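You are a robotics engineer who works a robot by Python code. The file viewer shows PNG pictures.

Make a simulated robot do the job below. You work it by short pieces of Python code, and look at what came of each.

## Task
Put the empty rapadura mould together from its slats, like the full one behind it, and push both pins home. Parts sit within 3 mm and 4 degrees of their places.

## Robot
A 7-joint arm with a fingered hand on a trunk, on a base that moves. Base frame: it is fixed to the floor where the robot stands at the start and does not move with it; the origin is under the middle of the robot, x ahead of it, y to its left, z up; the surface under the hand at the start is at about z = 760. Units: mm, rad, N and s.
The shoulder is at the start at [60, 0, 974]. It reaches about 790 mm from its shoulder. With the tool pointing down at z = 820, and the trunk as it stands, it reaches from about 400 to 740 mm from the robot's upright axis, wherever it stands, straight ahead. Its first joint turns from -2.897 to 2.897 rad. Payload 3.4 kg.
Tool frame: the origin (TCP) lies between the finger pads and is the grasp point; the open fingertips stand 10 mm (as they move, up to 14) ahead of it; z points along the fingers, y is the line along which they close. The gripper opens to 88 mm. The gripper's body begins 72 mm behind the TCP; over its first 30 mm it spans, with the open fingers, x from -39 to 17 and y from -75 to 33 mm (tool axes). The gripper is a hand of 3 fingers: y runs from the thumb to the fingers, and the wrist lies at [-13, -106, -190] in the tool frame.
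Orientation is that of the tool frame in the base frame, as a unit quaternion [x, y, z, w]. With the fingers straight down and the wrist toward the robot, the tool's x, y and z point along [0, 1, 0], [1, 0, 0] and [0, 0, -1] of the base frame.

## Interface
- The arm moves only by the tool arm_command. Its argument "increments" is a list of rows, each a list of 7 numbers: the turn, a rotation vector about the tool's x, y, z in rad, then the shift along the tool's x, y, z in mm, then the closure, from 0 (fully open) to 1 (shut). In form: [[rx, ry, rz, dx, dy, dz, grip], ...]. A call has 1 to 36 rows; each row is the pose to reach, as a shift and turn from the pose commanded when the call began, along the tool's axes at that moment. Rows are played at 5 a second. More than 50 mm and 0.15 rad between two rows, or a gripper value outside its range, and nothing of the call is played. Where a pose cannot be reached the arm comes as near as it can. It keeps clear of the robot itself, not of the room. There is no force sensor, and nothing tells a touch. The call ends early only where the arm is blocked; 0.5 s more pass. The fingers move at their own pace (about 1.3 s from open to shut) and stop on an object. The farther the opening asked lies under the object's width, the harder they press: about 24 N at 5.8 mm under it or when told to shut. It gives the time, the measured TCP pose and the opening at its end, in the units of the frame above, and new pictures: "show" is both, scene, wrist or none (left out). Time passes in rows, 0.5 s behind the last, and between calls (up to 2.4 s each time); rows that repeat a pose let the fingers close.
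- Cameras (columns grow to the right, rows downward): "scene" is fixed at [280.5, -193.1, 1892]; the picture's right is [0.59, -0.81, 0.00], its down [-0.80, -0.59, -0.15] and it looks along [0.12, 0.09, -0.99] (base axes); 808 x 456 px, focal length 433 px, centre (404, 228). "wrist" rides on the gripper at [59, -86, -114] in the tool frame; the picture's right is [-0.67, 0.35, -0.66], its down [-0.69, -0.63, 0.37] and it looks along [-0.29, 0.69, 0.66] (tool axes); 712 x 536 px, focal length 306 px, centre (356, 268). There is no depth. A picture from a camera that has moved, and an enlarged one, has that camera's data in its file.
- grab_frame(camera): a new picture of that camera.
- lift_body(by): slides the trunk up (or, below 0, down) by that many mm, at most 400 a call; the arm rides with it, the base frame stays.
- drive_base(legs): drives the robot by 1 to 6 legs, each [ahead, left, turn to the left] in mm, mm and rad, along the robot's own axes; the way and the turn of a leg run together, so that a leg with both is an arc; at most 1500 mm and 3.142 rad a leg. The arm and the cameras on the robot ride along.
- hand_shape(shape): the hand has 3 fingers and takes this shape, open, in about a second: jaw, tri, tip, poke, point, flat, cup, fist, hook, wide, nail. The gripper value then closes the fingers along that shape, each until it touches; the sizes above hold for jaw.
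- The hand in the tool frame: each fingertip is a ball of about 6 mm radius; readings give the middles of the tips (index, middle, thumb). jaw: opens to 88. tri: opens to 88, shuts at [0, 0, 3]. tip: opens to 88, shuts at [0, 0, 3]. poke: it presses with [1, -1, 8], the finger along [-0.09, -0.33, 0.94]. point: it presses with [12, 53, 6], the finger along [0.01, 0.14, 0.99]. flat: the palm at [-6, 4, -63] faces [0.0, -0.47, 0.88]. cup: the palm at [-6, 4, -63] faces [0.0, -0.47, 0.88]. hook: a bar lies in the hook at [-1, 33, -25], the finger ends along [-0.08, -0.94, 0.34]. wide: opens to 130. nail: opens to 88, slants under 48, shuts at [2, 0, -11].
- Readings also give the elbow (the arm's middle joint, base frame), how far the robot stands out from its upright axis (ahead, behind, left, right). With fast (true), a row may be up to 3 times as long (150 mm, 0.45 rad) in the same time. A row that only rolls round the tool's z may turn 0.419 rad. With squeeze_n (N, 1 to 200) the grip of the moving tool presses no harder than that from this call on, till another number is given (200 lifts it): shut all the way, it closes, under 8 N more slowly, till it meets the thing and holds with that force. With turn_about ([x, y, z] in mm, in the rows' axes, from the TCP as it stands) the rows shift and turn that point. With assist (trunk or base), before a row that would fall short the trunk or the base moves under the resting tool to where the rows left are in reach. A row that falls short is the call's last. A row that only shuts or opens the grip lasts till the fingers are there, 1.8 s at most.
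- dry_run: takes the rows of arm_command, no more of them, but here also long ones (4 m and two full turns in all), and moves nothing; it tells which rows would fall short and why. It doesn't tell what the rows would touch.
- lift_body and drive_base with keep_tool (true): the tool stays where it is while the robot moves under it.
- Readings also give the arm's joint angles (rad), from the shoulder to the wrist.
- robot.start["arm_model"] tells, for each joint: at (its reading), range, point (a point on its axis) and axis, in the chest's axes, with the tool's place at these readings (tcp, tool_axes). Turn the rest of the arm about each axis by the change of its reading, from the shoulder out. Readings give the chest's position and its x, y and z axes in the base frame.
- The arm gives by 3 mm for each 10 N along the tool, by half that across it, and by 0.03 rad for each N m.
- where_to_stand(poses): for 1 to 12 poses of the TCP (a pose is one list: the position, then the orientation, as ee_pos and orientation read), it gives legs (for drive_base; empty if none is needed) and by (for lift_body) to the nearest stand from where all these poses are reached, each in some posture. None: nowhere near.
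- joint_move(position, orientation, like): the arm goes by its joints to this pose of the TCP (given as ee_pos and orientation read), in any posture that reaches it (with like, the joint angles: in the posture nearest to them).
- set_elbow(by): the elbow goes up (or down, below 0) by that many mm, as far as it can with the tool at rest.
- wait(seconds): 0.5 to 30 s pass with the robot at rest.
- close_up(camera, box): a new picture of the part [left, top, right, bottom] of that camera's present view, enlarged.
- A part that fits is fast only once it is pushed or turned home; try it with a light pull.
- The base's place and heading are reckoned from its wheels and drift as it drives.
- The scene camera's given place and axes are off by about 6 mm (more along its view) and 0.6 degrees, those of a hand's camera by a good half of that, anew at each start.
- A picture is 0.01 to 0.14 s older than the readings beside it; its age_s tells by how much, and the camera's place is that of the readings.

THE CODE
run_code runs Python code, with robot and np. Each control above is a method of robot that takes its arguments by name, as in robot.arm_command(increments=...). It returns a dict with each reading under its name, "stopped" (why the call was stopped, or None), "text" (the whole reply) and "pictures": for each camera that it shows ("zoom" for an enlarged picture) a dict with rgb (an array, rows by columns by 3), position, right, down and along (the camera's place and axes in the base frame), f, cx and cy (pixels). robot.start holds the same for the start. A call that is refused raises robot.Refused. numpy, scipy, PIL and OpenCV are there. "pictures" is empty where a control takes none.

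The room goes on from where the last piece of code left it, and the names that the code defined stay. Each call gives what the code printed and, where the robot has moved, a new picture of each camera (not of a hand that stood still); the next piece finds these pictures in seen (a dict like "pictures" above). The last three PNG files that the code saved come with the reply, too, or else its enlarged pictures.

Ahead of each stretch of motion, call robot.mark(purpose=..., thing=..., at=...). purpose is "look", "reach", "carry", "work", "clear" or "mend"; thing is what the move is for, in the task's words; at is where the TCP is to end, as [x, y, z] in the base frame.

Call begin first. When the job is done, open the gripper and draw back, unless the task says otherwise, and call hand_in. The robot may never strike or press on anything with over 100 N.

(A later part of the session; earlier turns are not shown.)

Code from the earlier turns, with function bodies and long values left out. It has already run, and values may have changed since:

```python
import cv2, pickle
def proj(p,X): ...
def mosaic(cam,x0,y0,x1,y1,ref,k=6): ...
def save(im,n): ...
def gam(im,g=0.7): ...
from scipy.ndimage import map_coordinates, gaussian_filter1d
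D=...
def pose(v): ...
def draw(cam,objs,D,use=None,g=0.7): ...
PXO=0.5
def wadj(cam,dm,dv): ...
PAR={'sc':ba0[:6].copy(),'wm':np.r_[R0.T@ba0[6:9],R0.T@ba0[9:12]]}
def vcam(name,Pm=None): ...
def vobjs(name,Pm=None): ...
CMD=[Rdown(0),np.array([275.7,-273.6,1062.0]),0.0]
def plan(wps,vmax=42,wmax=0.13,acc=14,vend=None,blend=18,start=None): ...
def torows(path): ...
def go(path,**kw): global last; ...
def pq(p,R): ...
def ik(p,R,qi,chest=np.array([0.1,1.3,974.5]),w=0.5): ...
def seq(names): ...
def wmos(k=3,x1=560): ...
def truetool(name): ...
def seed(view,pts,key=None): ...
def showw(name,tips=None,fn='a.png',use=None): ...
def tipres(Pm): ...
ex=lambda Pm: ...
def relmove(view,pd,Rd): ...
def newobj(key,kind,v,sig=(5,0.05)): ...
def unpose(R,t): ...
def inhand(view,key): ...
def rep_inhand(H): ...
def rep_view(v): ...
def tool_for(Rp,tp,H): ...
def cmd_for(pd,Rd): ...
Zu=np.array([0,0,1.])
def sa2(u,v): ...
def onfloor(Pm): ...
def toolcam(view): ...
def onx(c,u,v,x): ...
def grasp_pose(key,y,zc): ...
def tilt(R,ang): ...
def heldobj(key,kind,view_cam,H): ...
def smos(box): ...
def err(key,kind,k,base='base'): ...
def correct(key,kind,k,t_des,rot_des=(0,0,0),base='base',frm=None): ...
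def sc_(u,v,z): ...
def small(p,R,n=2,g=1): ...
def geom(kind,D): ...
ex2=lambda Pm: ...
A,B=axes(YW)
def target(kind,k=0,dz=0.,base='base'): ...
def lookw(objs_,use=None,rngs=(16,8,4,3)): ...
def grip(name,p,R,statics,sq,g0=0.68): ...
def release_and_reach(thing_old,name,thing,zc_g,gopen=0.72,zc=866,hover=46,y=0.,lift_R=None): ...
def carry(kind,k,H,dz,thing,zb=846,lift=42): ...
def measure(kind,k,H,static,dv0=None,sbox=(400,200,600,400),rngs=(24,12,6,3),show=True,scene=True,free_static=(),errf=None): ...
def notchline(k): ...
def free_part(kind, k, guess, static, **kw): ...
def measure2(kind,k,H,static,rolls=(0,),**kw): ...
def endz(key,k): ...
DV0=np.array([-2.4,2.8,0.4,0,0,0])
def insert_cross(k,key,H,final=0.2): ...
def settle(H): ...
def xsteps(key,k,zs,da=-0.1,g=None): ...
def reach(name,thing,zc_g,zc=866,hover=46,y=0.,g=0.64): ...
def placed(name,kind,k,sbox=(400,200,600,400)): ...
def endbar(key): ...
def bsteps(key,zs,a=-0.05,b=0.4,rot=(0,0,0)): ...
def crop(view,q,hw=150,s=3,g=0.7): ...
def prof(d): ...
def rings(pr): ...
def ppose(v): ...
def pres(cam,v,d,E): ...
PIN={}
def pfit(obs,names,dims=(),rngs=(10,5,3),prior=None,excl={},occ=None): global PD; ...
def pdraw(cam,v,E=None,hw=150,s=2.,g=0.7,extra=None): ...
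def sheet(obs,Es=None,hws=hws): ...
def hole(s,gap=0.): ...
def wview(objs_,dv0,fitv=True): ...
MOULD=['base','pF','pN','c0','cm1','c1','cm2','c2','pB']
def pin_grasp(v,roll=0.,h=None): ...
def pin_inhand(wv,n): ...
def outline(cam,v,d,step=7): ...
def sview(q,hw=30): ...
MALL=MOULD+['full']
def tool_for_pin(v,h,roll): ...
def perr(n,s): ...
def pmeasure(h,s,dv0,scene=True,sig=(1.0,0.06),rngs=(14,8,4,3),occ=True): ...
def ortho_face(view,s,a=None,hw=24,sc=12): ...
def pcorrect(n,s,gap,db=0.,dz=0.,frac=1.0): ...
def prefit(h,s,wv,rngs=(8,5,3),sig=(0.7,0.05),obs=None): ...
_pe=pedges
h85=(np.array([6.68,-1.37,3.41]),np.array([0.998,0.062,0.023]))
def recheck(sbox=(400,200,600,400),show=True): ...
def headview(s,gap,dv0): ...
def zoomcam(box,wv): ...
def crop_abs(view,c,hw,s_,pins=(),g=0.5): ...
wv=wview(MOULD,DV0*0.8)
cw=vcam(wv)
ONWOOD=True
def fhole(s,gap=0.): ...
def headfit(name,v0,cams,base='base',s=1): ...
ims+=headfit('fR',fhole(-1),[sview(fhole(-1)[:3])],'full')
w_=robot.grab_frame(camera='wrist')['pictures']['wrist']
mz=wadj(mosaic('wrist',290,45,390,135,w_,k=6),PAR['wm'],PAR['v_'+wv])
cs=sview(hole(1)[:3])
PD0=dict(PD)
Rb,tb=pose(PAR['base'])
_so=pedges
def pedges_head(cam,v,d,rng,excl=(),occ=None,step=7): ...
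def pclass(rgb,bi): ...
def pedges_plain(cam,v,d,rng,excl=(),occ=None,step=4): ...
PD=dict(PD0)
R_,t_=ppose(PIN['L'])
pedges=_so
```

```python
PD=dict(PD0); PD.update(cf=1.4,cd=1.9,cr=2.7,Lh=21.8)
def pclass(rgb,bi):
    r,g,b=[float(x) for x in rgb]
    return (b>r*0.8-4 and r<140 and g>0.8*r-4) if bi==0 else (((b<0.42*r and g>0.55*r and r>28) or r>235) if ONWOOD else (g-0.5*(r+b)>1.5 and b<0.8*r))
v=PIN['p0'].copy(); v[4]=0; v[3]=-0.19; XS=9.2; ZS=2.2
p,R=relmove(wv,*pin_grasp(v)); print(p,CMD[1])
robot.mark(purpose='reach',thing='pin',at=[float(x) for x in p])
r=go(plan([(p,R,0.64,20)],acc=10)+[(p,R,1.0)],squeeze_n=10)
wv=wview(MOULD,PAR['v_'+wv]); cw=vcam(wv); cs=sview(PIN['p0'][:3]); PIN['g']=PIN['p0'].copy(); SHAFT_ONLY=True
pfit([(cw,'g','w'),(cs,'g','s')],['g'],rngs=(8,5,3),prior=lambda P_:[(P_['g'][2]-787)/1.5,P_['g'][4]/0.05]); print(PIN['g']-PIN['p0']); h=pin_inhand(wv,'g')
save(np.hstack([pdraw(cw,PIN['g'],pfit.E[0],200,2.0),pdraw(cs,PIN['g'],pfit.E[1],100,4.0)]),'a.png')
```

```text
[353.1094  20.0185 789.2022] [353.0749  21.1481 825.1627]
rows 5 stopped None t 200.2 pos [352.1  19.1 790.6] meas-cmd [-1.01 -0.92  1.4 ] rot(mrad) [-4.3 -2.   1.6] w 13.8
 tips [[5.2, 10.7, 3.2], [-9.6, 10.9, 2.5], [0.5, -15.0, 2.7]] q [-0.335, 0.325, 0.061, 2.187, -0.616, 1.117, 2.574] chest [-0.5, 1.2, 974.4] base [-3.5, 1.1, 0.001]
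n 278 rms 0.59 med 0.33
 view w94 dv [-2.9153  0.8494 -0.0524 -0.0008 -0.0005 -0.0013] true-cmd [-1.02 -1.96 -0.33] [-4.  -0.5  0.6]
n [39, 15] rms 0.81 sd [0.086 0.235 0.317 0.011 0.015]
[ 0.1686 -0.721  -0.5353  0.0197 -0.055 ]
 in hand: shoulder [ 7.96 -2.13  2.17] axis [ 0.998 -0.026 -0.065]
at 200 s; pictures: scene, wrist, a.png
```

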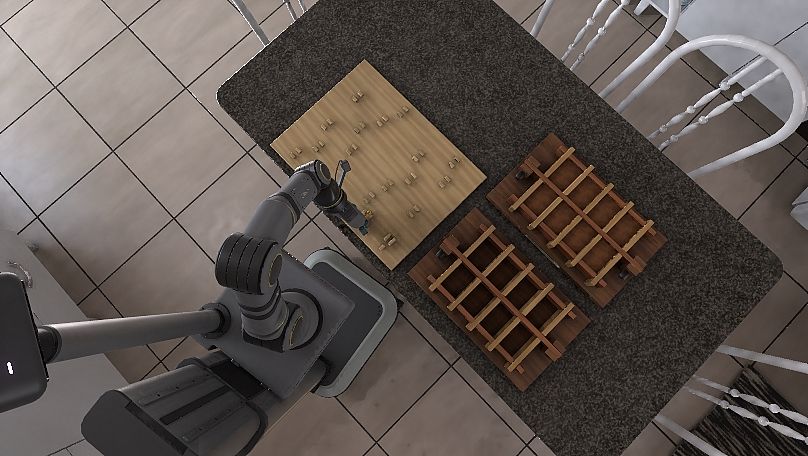

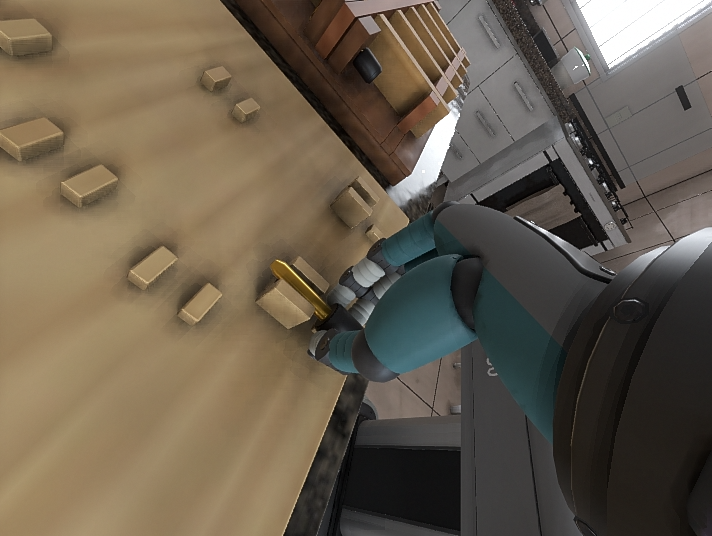

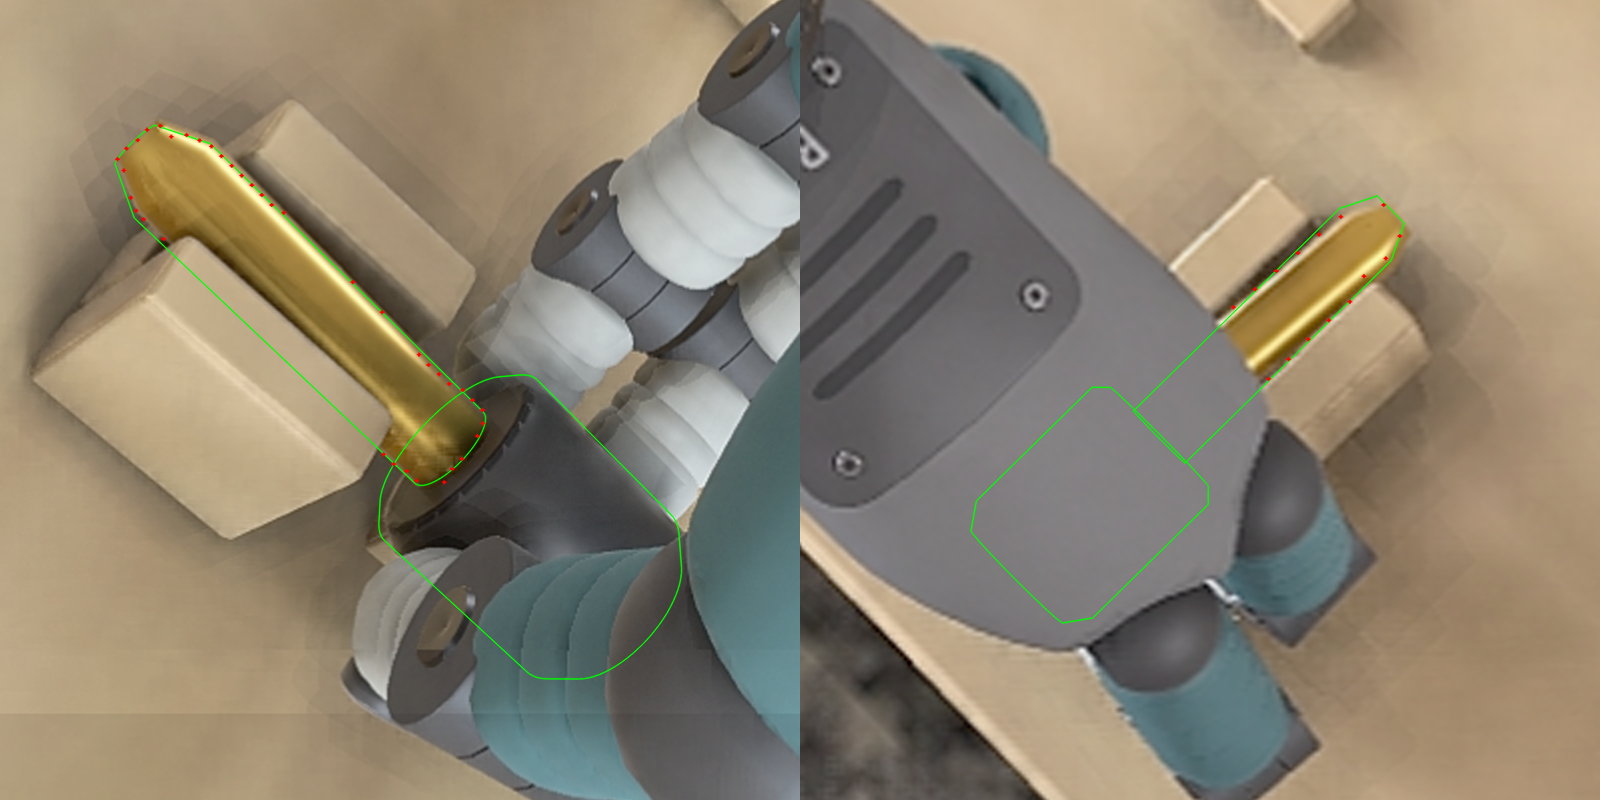

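```python
s=-1; ROLL=0.0; ONWOOD=False
BIAS=[np.array([-1.3,-0.6,0.4]),np.array([0.002,-0.002,0.0])]
vh=hole(s,PD['Ls']+4.5); vh[2]+=23
h1=(np.array([7.3,-1.4,3.2]),np.array([0.999,0.04,0.01]))
ph,Rh=cmd_for(*tool_for_pin(vh,h1,ROLL)); p0=CMD[1].copy(); zc=858
path=plan([(p0+12*Zu,CMD[0],1,14),(np.r_[p0[:2],zc],CMD[0],1),(np.r_[ph[:2],zc],Rh,1),(ph,Rh,1,14)],blend=[0,28,16],acc=9,vmax=44,wmax=0.13)
print(len(path),robot.dry_run(increments=torows(path))['text'][:60])
robot.mark(purpose='carry',thing='pin',at=[float(x) for x in ph-23*Zu+34*A])
r=go(path)
h,wv=pmeasure(h1,s,DV0,sig=(0.8,0.05),rngs=(10,5,3))
```

```text
21 every row is in reach
fingertips at the last pose, as now be
rows 21 stopped None t 205.6 pos [ 310.4 -553.5  830.8] meas-cmd [-0.38 -1.77  1.37] rot(mrad) [-0.9  2.2  2.7] w 12.5
 tips [[4.2, 9.0, 2.4], [-9.2, 11.1, 3.7], [0.5, -15.0, 2.7]] q [0.904, 0.852, -0.258, 1.176, -0.323, 0.627, 0.89] chest [-0.6, -0.0, 973.3] base [-3.5, 1.1, 0.001]
n 170 rms 0.64 med 0.35
 view w95 dv [-1.2404  2.1092  0.2021  0.0007  0.0015  0.0004] true-cmd [-0.7  -1.66  0.37] [3.  1.5 3.1]
n [39, 13] rms 0.58 sd [0.116 0.273 0.356 0.013 0.017]
 shoulder-home [-38.94  -0.61  23.5 ]  tip-face [-3.56  1.22 25.72]  axis (db,dz) mrad [52. 63.]
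 in hand: shoulder [ 7.62 -1.7   2.65] axis [ 0.998 -0.009 -0.056]
at 206 s; pictures: scene, wrist, a.png
```

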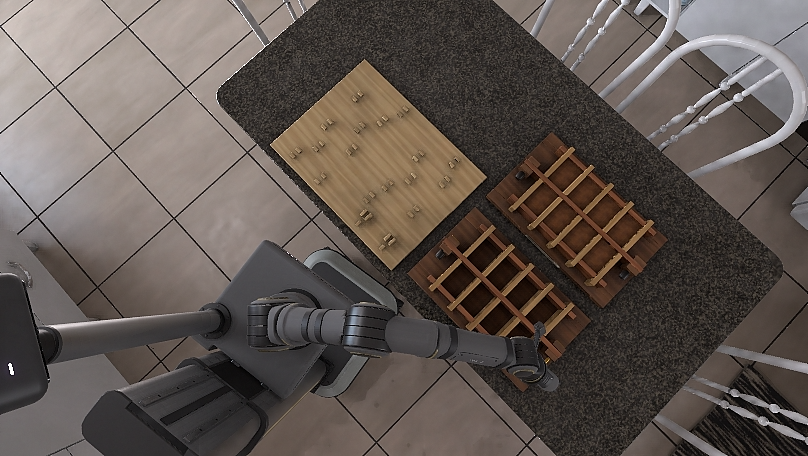

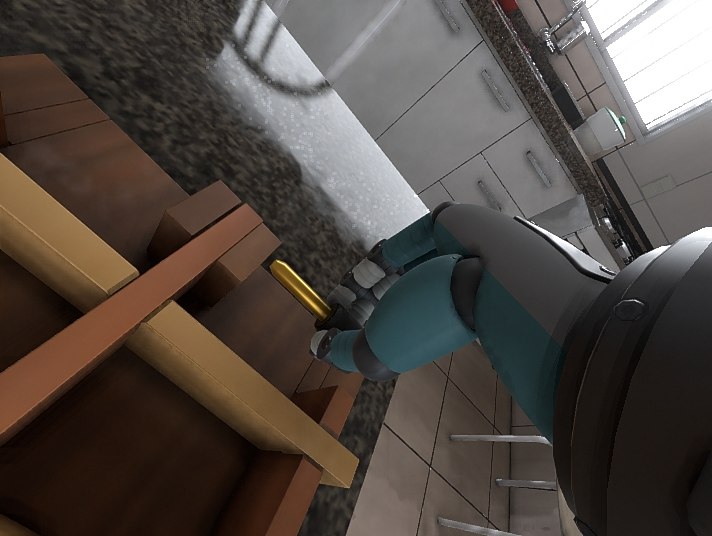

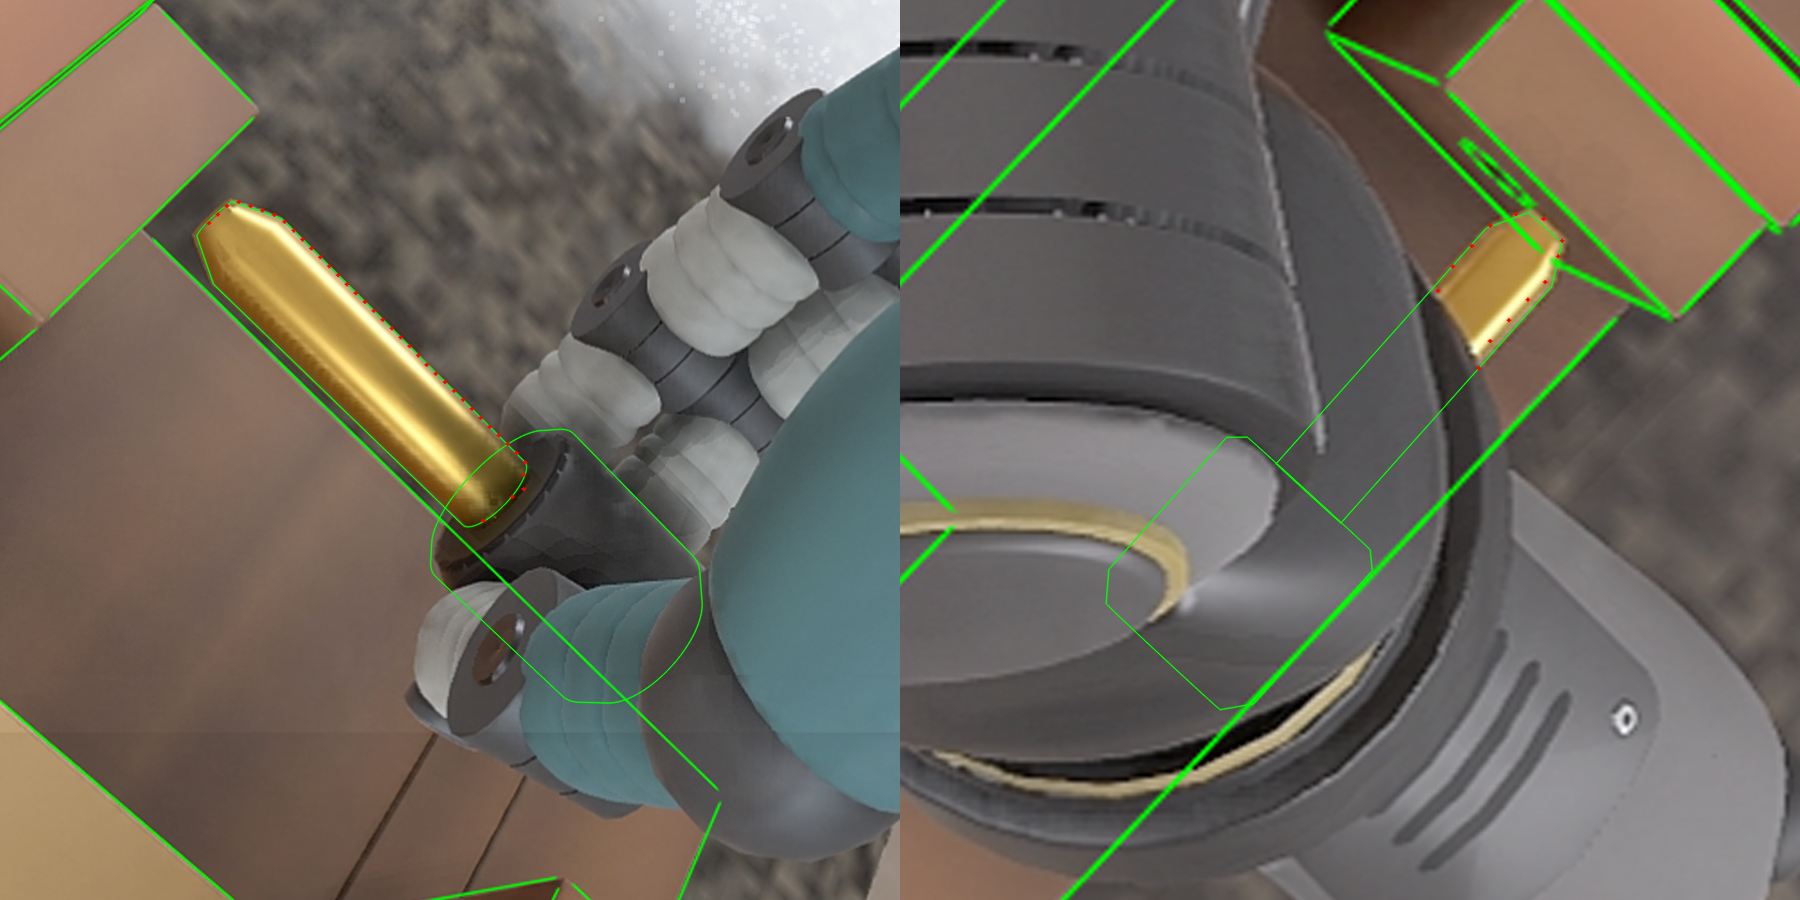

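```python
w_=robot.grab_frame(camera='wrist')['pictures']['wrist']
mz=wadj(mosaic('wrist',255,245,385,355,w_,k=6),PAR['wm'],PAR['v_'+wv])
def facedraw(cam,v,c3,hw,s_,g=0.45):
    R,t=ppose(v); u=proj(cam,c3); M=np.array([[s_,0,-s_*(u[0]-hw)],[0,s_,-s_*(u[1]-hw)]],float)
    im=cv2.warpAffine(gam(cam['rgb'],g),M,(int(2*hw*s_),int(2*hw*s_)),flags=cv2.INTER_CUBIC)
    for x_,r_ in ((0,PD['Rh']-PD['cf']),(0,PD['rs'])):
        U=proj(cam,rings(np.array([[x_,r_]]))@R.T+t); P_=(((U-PXO)*s_+M[:,2])*16).astype(np.int32)
        for q in P_[::2]: cv2.circle(im,tuple(map(int,q)),20,(0,255,0),-1,cv2.LINE_AA,4)
    return im
def from_h(view,h):
    Rt,tt=truetool(view); t=tt+Rt@h[0]; ax=Rt@h[1]; return np.r_[t,np.arctan2(ax[1],ax[0]),-np.arcsin(ax[2])]
va=from_h('w85',h85); vb=PIN['g'].copy(); vc=from_h(wv,(h[0],np.array([0.999,0.04,0.01])))
save(np.hstack([facedraw(vcam('w85'),va,va[:3],60,5),facedraw(mz,vb,vb[:3],120,2.5),facedraw(mz,vc,vb[:3],120,2.5)]),'a.png')
cs=pmeasure.obs[1][0]; tipq=vb[:3]+30*ppose(vb)[0][:,0]
u=proj(cs,tipq); ims=[]
for v_ in (vb,vc):
    M=np.array([[12,0,-12*(u[0]-35)],[0,12,-12*(u[1]-35)]],float); im=cv2.warpAffine(gam(cs['rgb'],0.8),M,(840,840),flags=cv2.INTER_CUBIC)
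    cv2.polylines(im,[(((outline(cs,v_,PD)[1][1]-PXO)*12+M[:,2])*16).astype(np.int32)],True,(0,255,0),1,cv2.LINE_AA,4); ims.append(im)
save(np.hstack(ims),'b.png')
```

```text
at 206 s; pictures: a.png, b.png
```

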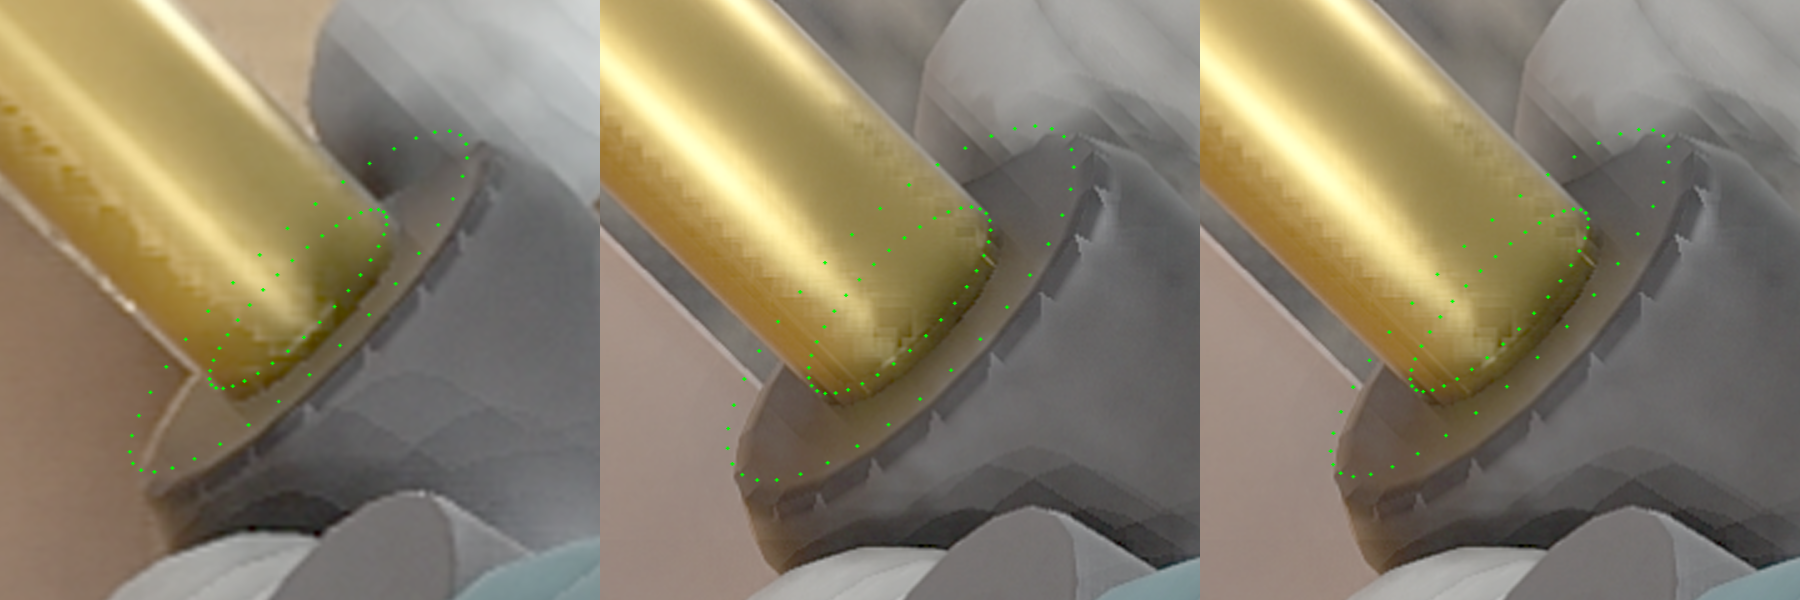

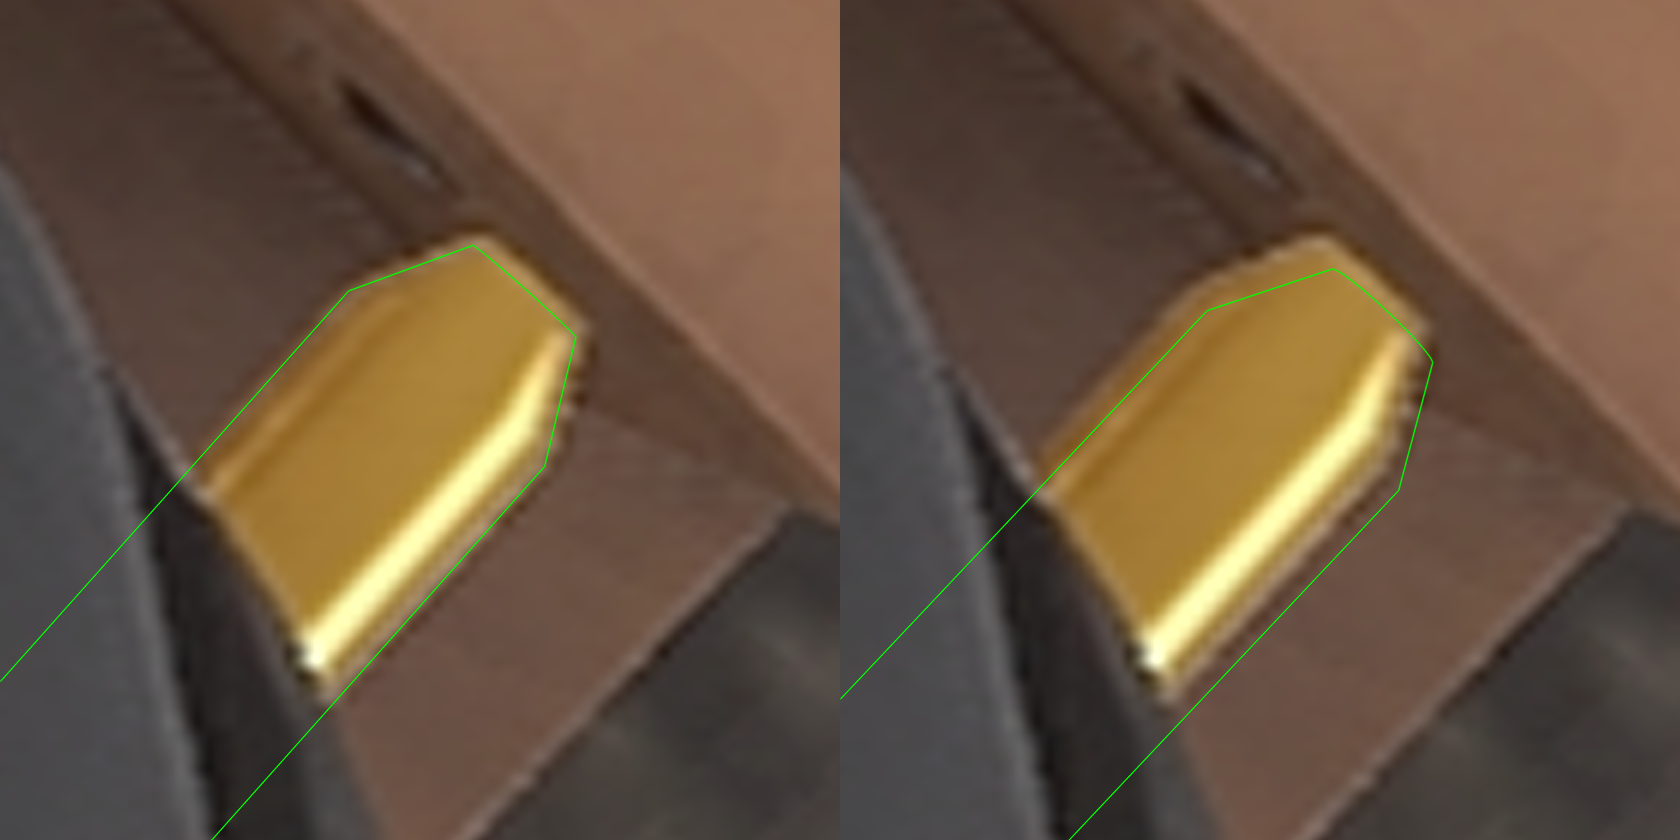

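```python
PIN['g']=vb.copy(); G0=PD['Ls']+3.0
st=[pcorrect('g',s,G0+0.7,0.0,21.5,0.5),pcorrect('g',s,G0,0.0,17),pcorrect('g',s,G0,0.0,10),pcorrect('g',s,G0,0.0,3.5),pcorrect('g',s,G0,0.0,0.1)]
r=go(st)
h95=h
h,wv=pmeasure(h,s,PAR['v_'+wv],sig=(0.5,0.02),rngs=(6,4,3))
```

```text
rows 5 stopped None t 206.9 pos [ 310.5 -553.6  807.1] meas-cmd [-1.03 -2.73  0.62] rot(mrad) [-1.2  1.8  0.1] w 12.5
 tips [[4.2, 9.0, 2.4], [-8.8, 10.1, 3.9], [0.5, -15.0, 2.7]] q [0.876, 0.937, -0.274, 1.11, -0.389, 0.693, 0.99] chest [-0.5, -0.1, 973.5] base [-3.5, 1.1, 0.001]
n 151 rms 0.67 med 0.38
 view w96 dv [-0.9853  1.8209  1.4392  0.      0.0002 -0.0007] true-cmd [-1.17 -1.3   0.48] [3.4 1.6 2. ]
n [35, 2] rms 0.66 sd [0.225 0.246 0.346 0.011 0.015]
 shoulder-home [-38.69   0.19   0.19]  tip-face [-3.19  0.1   0.37]  axis (db,dz) mrad [-2.  5.]
 in hand: shoulder [ 7.89 -1.64  2.63] axis [ 0.998 -0.007 -0.062]
at 207 s; pictures: scene, wrist, a.png
```

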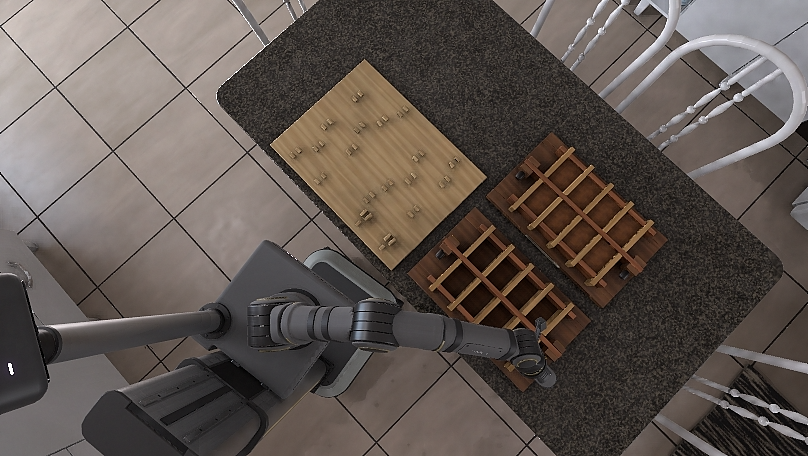

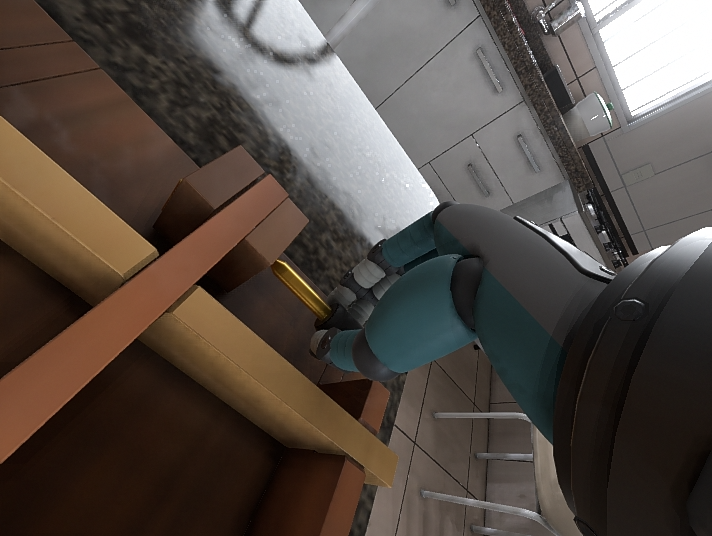

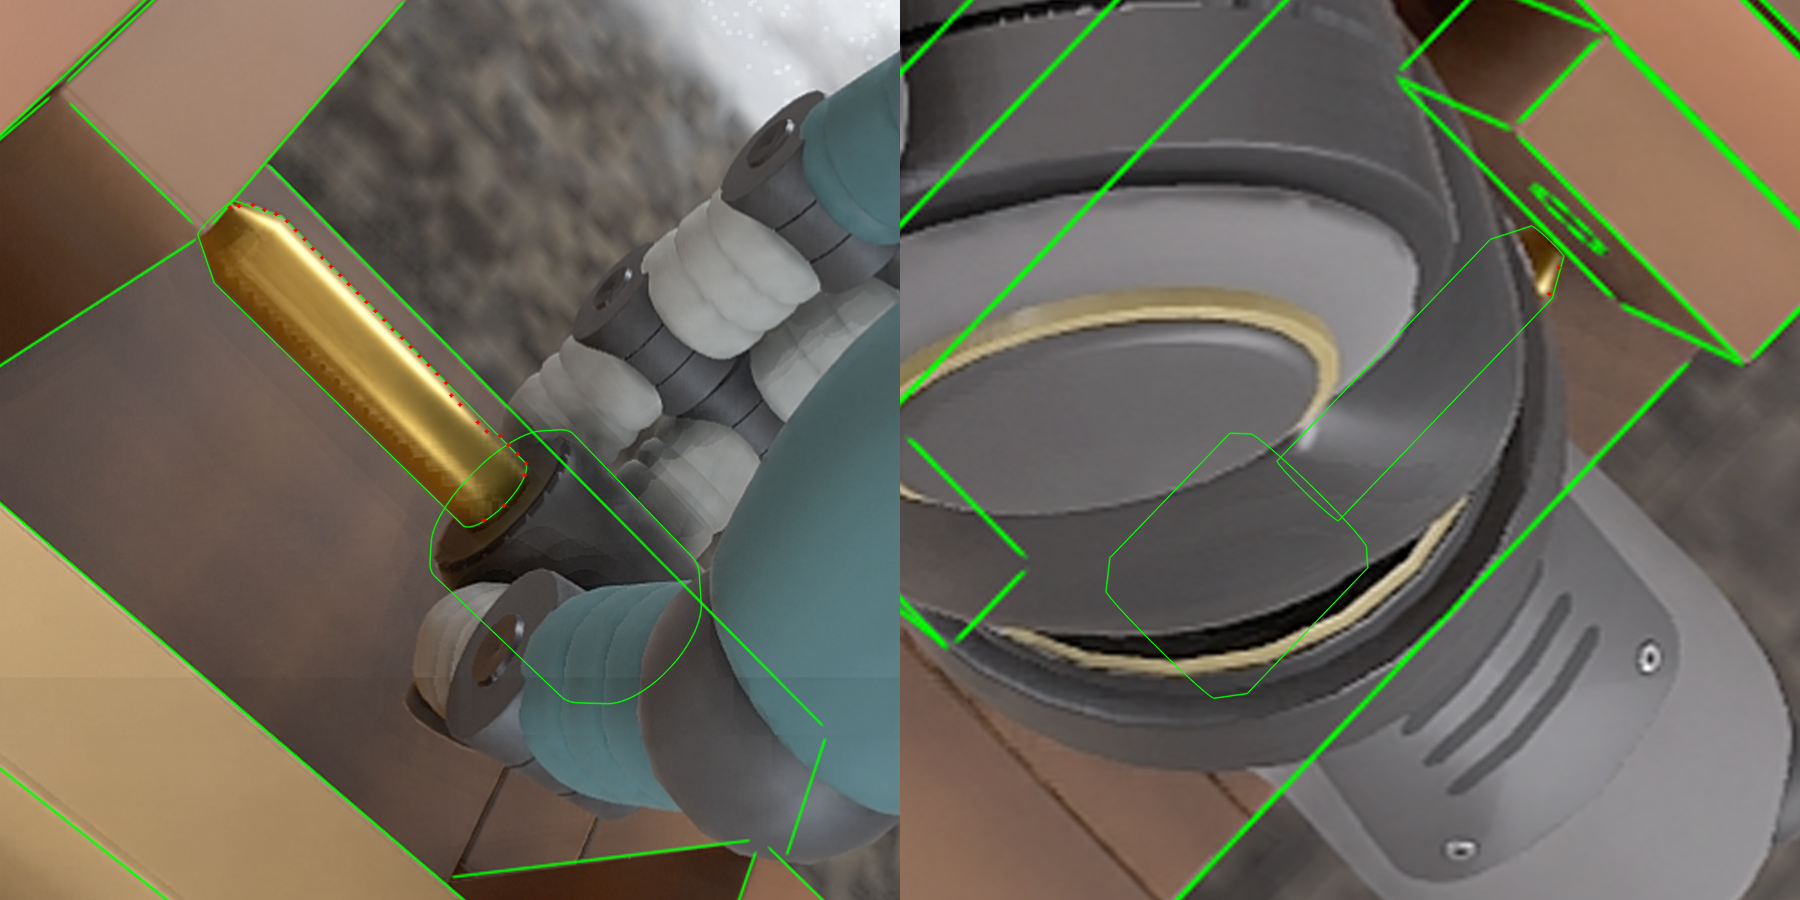

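```python
robot.mark(purpose='work',thing='pin',at=[float(x) for x in CMD[1]+38*A])
st=[pcorrect('g',s,g_,0.1,0.0,0.) for g_ in (36.5,33,29.5,27)]
r=go(st)
h,wv=pmeasure(h,s,PAR['v_'+wv],sig=(0.7,0.03),rngs=(8,5,3),scene=False)
```

```text
rows 4 stopped None t 208.2 pos [ 323.3 -554.2  807.4] meas-cmd [ 0.26 -1.28  1.11] rot(mrad) [-1.2  1.8  0.1] w 11.5
 tips [[4.8, 10.8, 4.3], [-9.4, 11.1, 4.1], [0.5, -15.0, 2.7]] q [0.869, 0.972, -0.269, 1.044, -0.382, 0.728, 0.991] chest [-0.5, -0.1, 973.5] base [-3.5, 1.1, 0.001]
n 177 rms 0.61 med 0.31
 view w97 dv [-0.4676  1.9375  0.3496  0.001  -0.0001  0.0004] true-cmd [-0.47 -0.54  0.45] [3.1 1.1 2.6]
n [23] rms 0.18 sd [0.338 0.36  0.513 0.019 0.023]
 shoulder-home [-26.17   0.93  -0.11]  tip-face [9.33 1.   0.06]  axis (db,dz) mrad [2. 5.]
 in hand: shoulder [ 8.15 -1.6   2.7 ] axis [ 0.998 -0.011 -0.061]
at 208 s; pictures: scene, wrist, a.png
```

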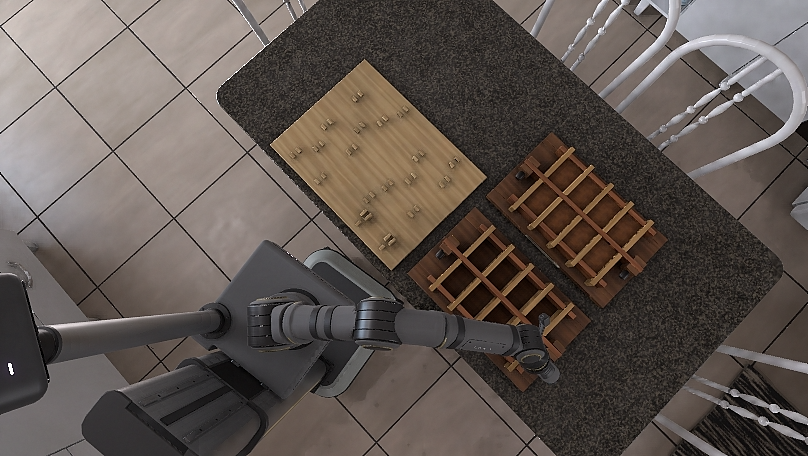

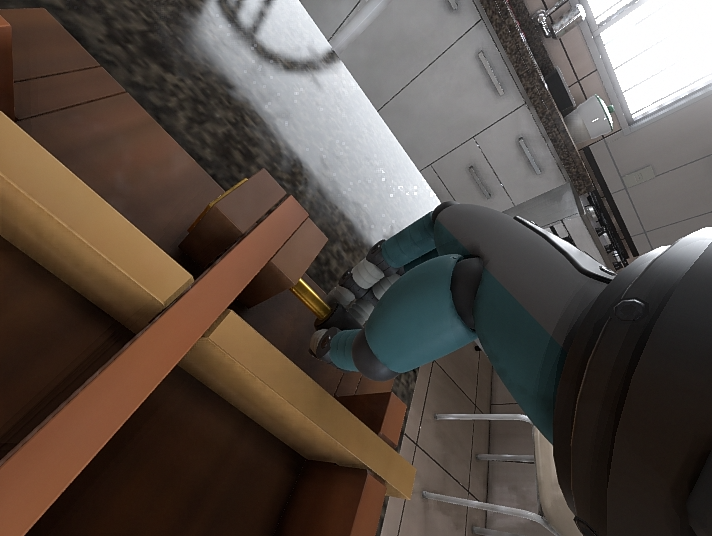

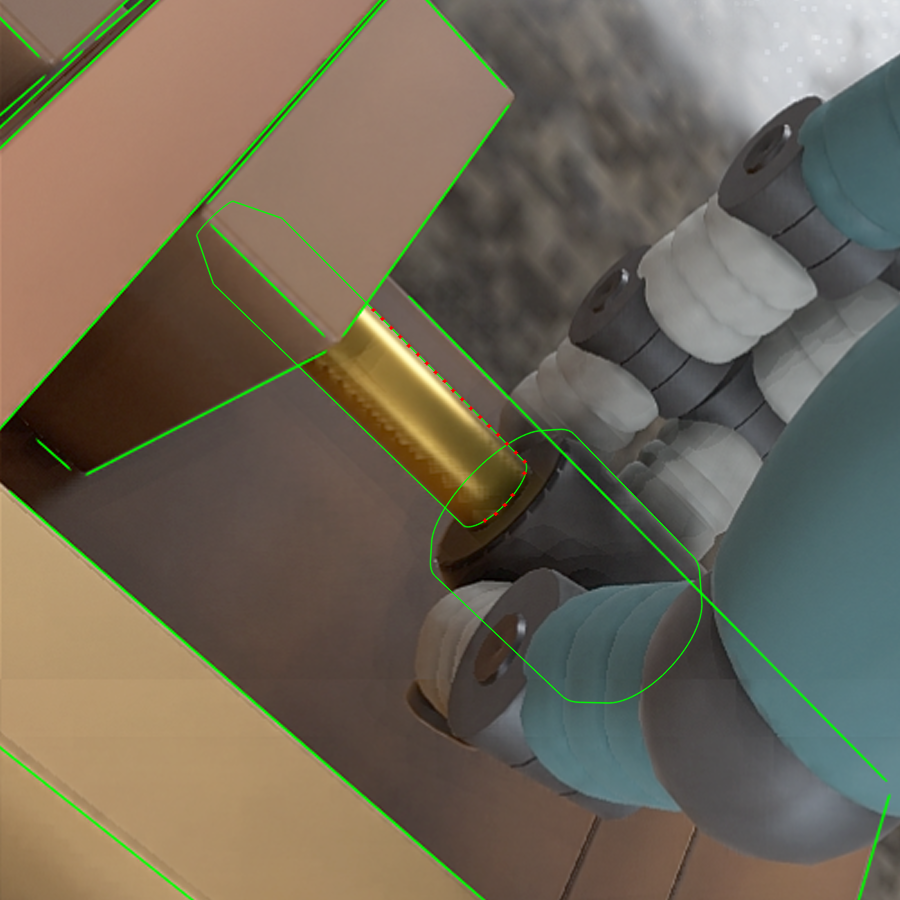

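```python
st=[pcorrect('g',s,g_,0.2,0.0,0.) for g_ in (23.5,19.5,15,10,6.5)]
r=go(st)
h,wv=pmeasure(h,s,PAR['v_'+wv],sig=(0.5,0.01),rngs=(6,4,3),scene=False)
```

```text
rows 5 stopped None t 209.5 pos [ 341.8 -557.1  806.1] meas-cmd [-0.51 -0.16 -0.31] rot(mrad) [-1.2  1.8  0.1] w 11.4
 tips [[4.8, 10.8, 4.3], [-9.4, 11.1, 4.1], [-0.1, -13.7, 1.6]] q [0.862, 1.04, -0.26, 0.923, -0.37, 0.791, 0.993] chest [-0.6, -0.2, 973.5] base [-3.5, 1.1, 0.001]
n 147 rms 0.7 med 0.33
 view w98 dv [-2.2669  2.2049  0.083  -0.0002  0.0003 -0.0014] true-cmd [-1.53  0.34 -0.79] [3.9 2.5 1.2]
numpy/_core/fromnumeric.py:3860: RuntimeWarning: Mean of empty slice.
  return _methods._mean(a, axis=axis, dtype=dtype,
numpy/_core/_methods.py:144: RuntimeWarning: invalid value encountered in scalar divide
  ret = ret.dtype.type(ret / rcount)
n [0] rms nan sd [0.499 0.499 0.499 0.01  0.01 ]
 shoulder-home [-7.69  0.88 -1.25]  tip-face [27.81  0.91 -1.14]  axis (db,dz) mrad [1. 3.]
 in hand: shoulder [ 8.15 -1.6   2.7 ] axis [ 0.998 -0.011 -0.061]
at 210 s; pictures: scene, wrist, a.png
```

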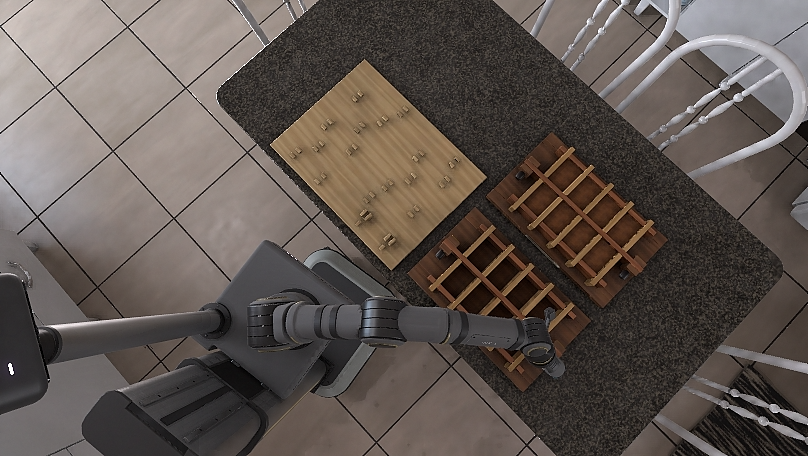

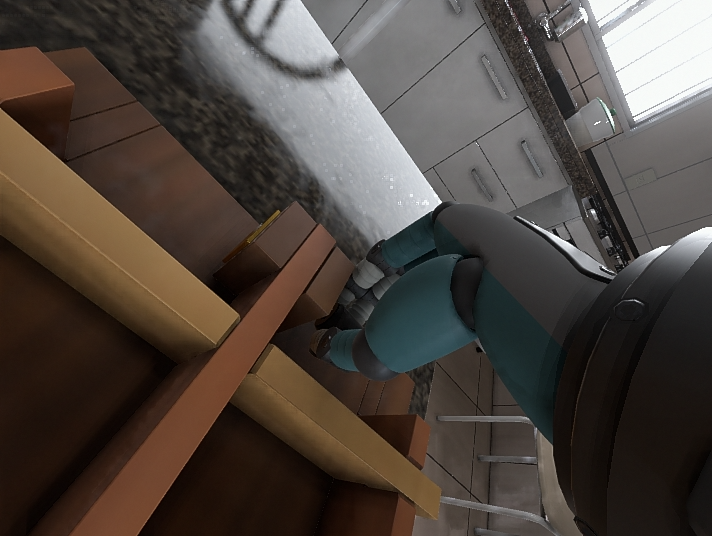

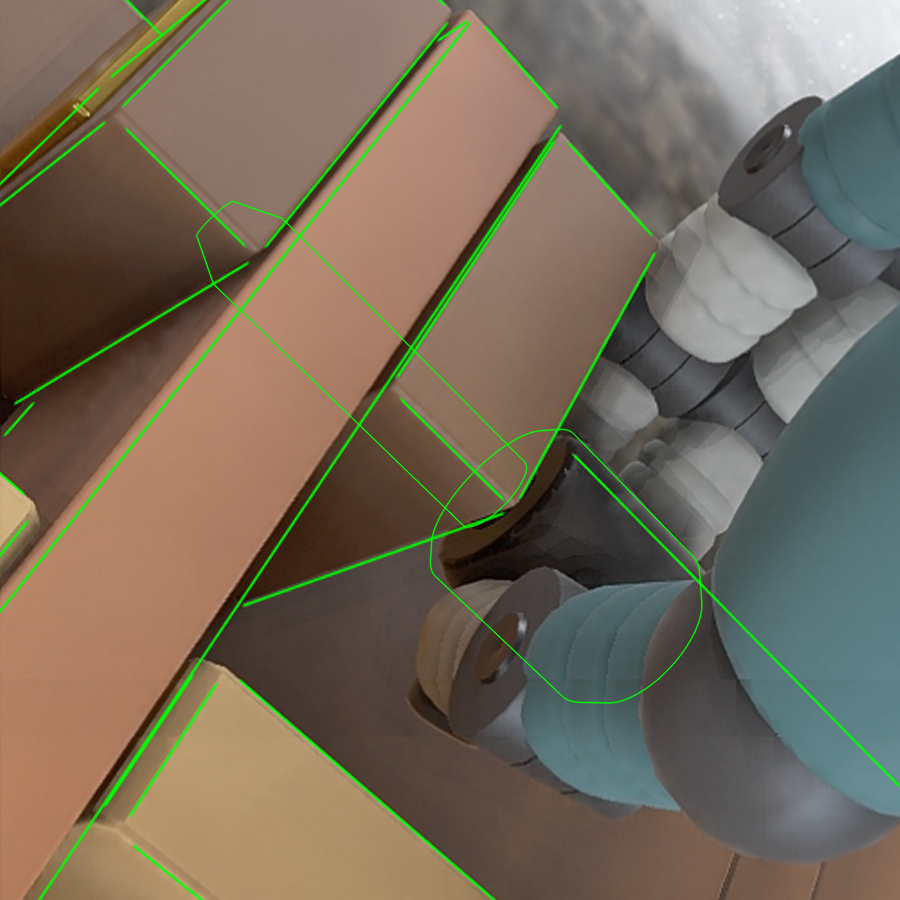

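```python
p0=CMD[1].copy(); R0=CMD[0].copy()
p1_=p0-7.0*A-0.9*B+0.4*Zu
robot.mark(purpose='work',thing='pin',at=[float(x) for x in p1_+8*A])
r=go([(p0,R0,0.73),(p0-3.5*A-0.5*B+0.2*Zu,R0,0.73),(p1_,R0,0.73),(p1_,R0,1.0)]+[(p1_+d*A,R0,1.0) for d in (1.5,4.5,7.3,9.0)],squeeze_n=14)
sv=recheck(show=False)
wv=wview(MALL,DV0*0.7); PIN['g']=hole(s,0); pin_inhand(wv,'g')
c=proj(vcam(wv),hole(s,10)[:3])
save(np.hstack([pdraw(vcam(wv),PIN['g'],None,220,2.0,extra=draw(vcam(wv),vobjs(wv),D)),crop_abs(wv,c,110,4,[(hole(s,0),(0,255,0))])]),'a.png')
```

```text
rows 8 stopped None t 213.3 pos [ 342.8 -557.6  809. ] meas-cmd [-1.33  0.56  2.19] rot(mrad) [ 0.6 -0.4  0. ] w 12.7
 tips [[5.1, 11.6, 3.3], [-8.6, 11.5, 3.1], [0.4, -10.9, 2.5]] q [0.866, 1.051, -0.258, 0.899, -0.365, 0.805, 0.986] chest [-0.8, 0.2, 973.5] base [-3.5, 1.1, 0.001]
n 842 rms 0.5 med 0.22
 base moved [-0.0075  0.01    0.      0.      0.     -0.0003]
pF part-target in base axes: t [-0.03  0.55  0.31] rot mrad [ 1.4 -1.1 -0.7]
pN part-target in base axes: t [1.13 0.4  0.03] rot mrad [  0.1 -19.4   0. ]
c0 part-target in base axes: t [-0.13  0.46 -0.04] rot mrad [ 0.3  0.4 -0.2]
cm1 part-target in base axes: t [-0.1   0.46  0.07] rot mrad [-2.7  0.5  0.1]
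c1 part-target in base axes: t [-0.12  0.46  0.05] rot mrad [ 0.9 -0.4 -0.6]
cm2 part-target in base axes: t [-0.09  0.52 -0.06] rot mrad [ 1.6  0.2 -0.4]
c2 part-target in base axes: t [-0.01  0.45  0.14] rot mrad [-1.2 -0.1 -0.1]
pB part-target in base axes: t [ 0.75 -0.   -0.06] rot mrad [ -0.2 -16.5   1.6]
n 168 rms 0.72 med 0.49
 view w100 dv [-2.4279  2.8781  0.0262  0.0003  0.0015  0.0003] true-cmd [-2.34  0.13  0.64] [4.4 2.4 0.5]
 in hand: shoulder [14.57 -2.05  2.91] axis [ 0.998 -0.011 -0.057]
at 213 s; pictures: scene, wrist, a.png
```

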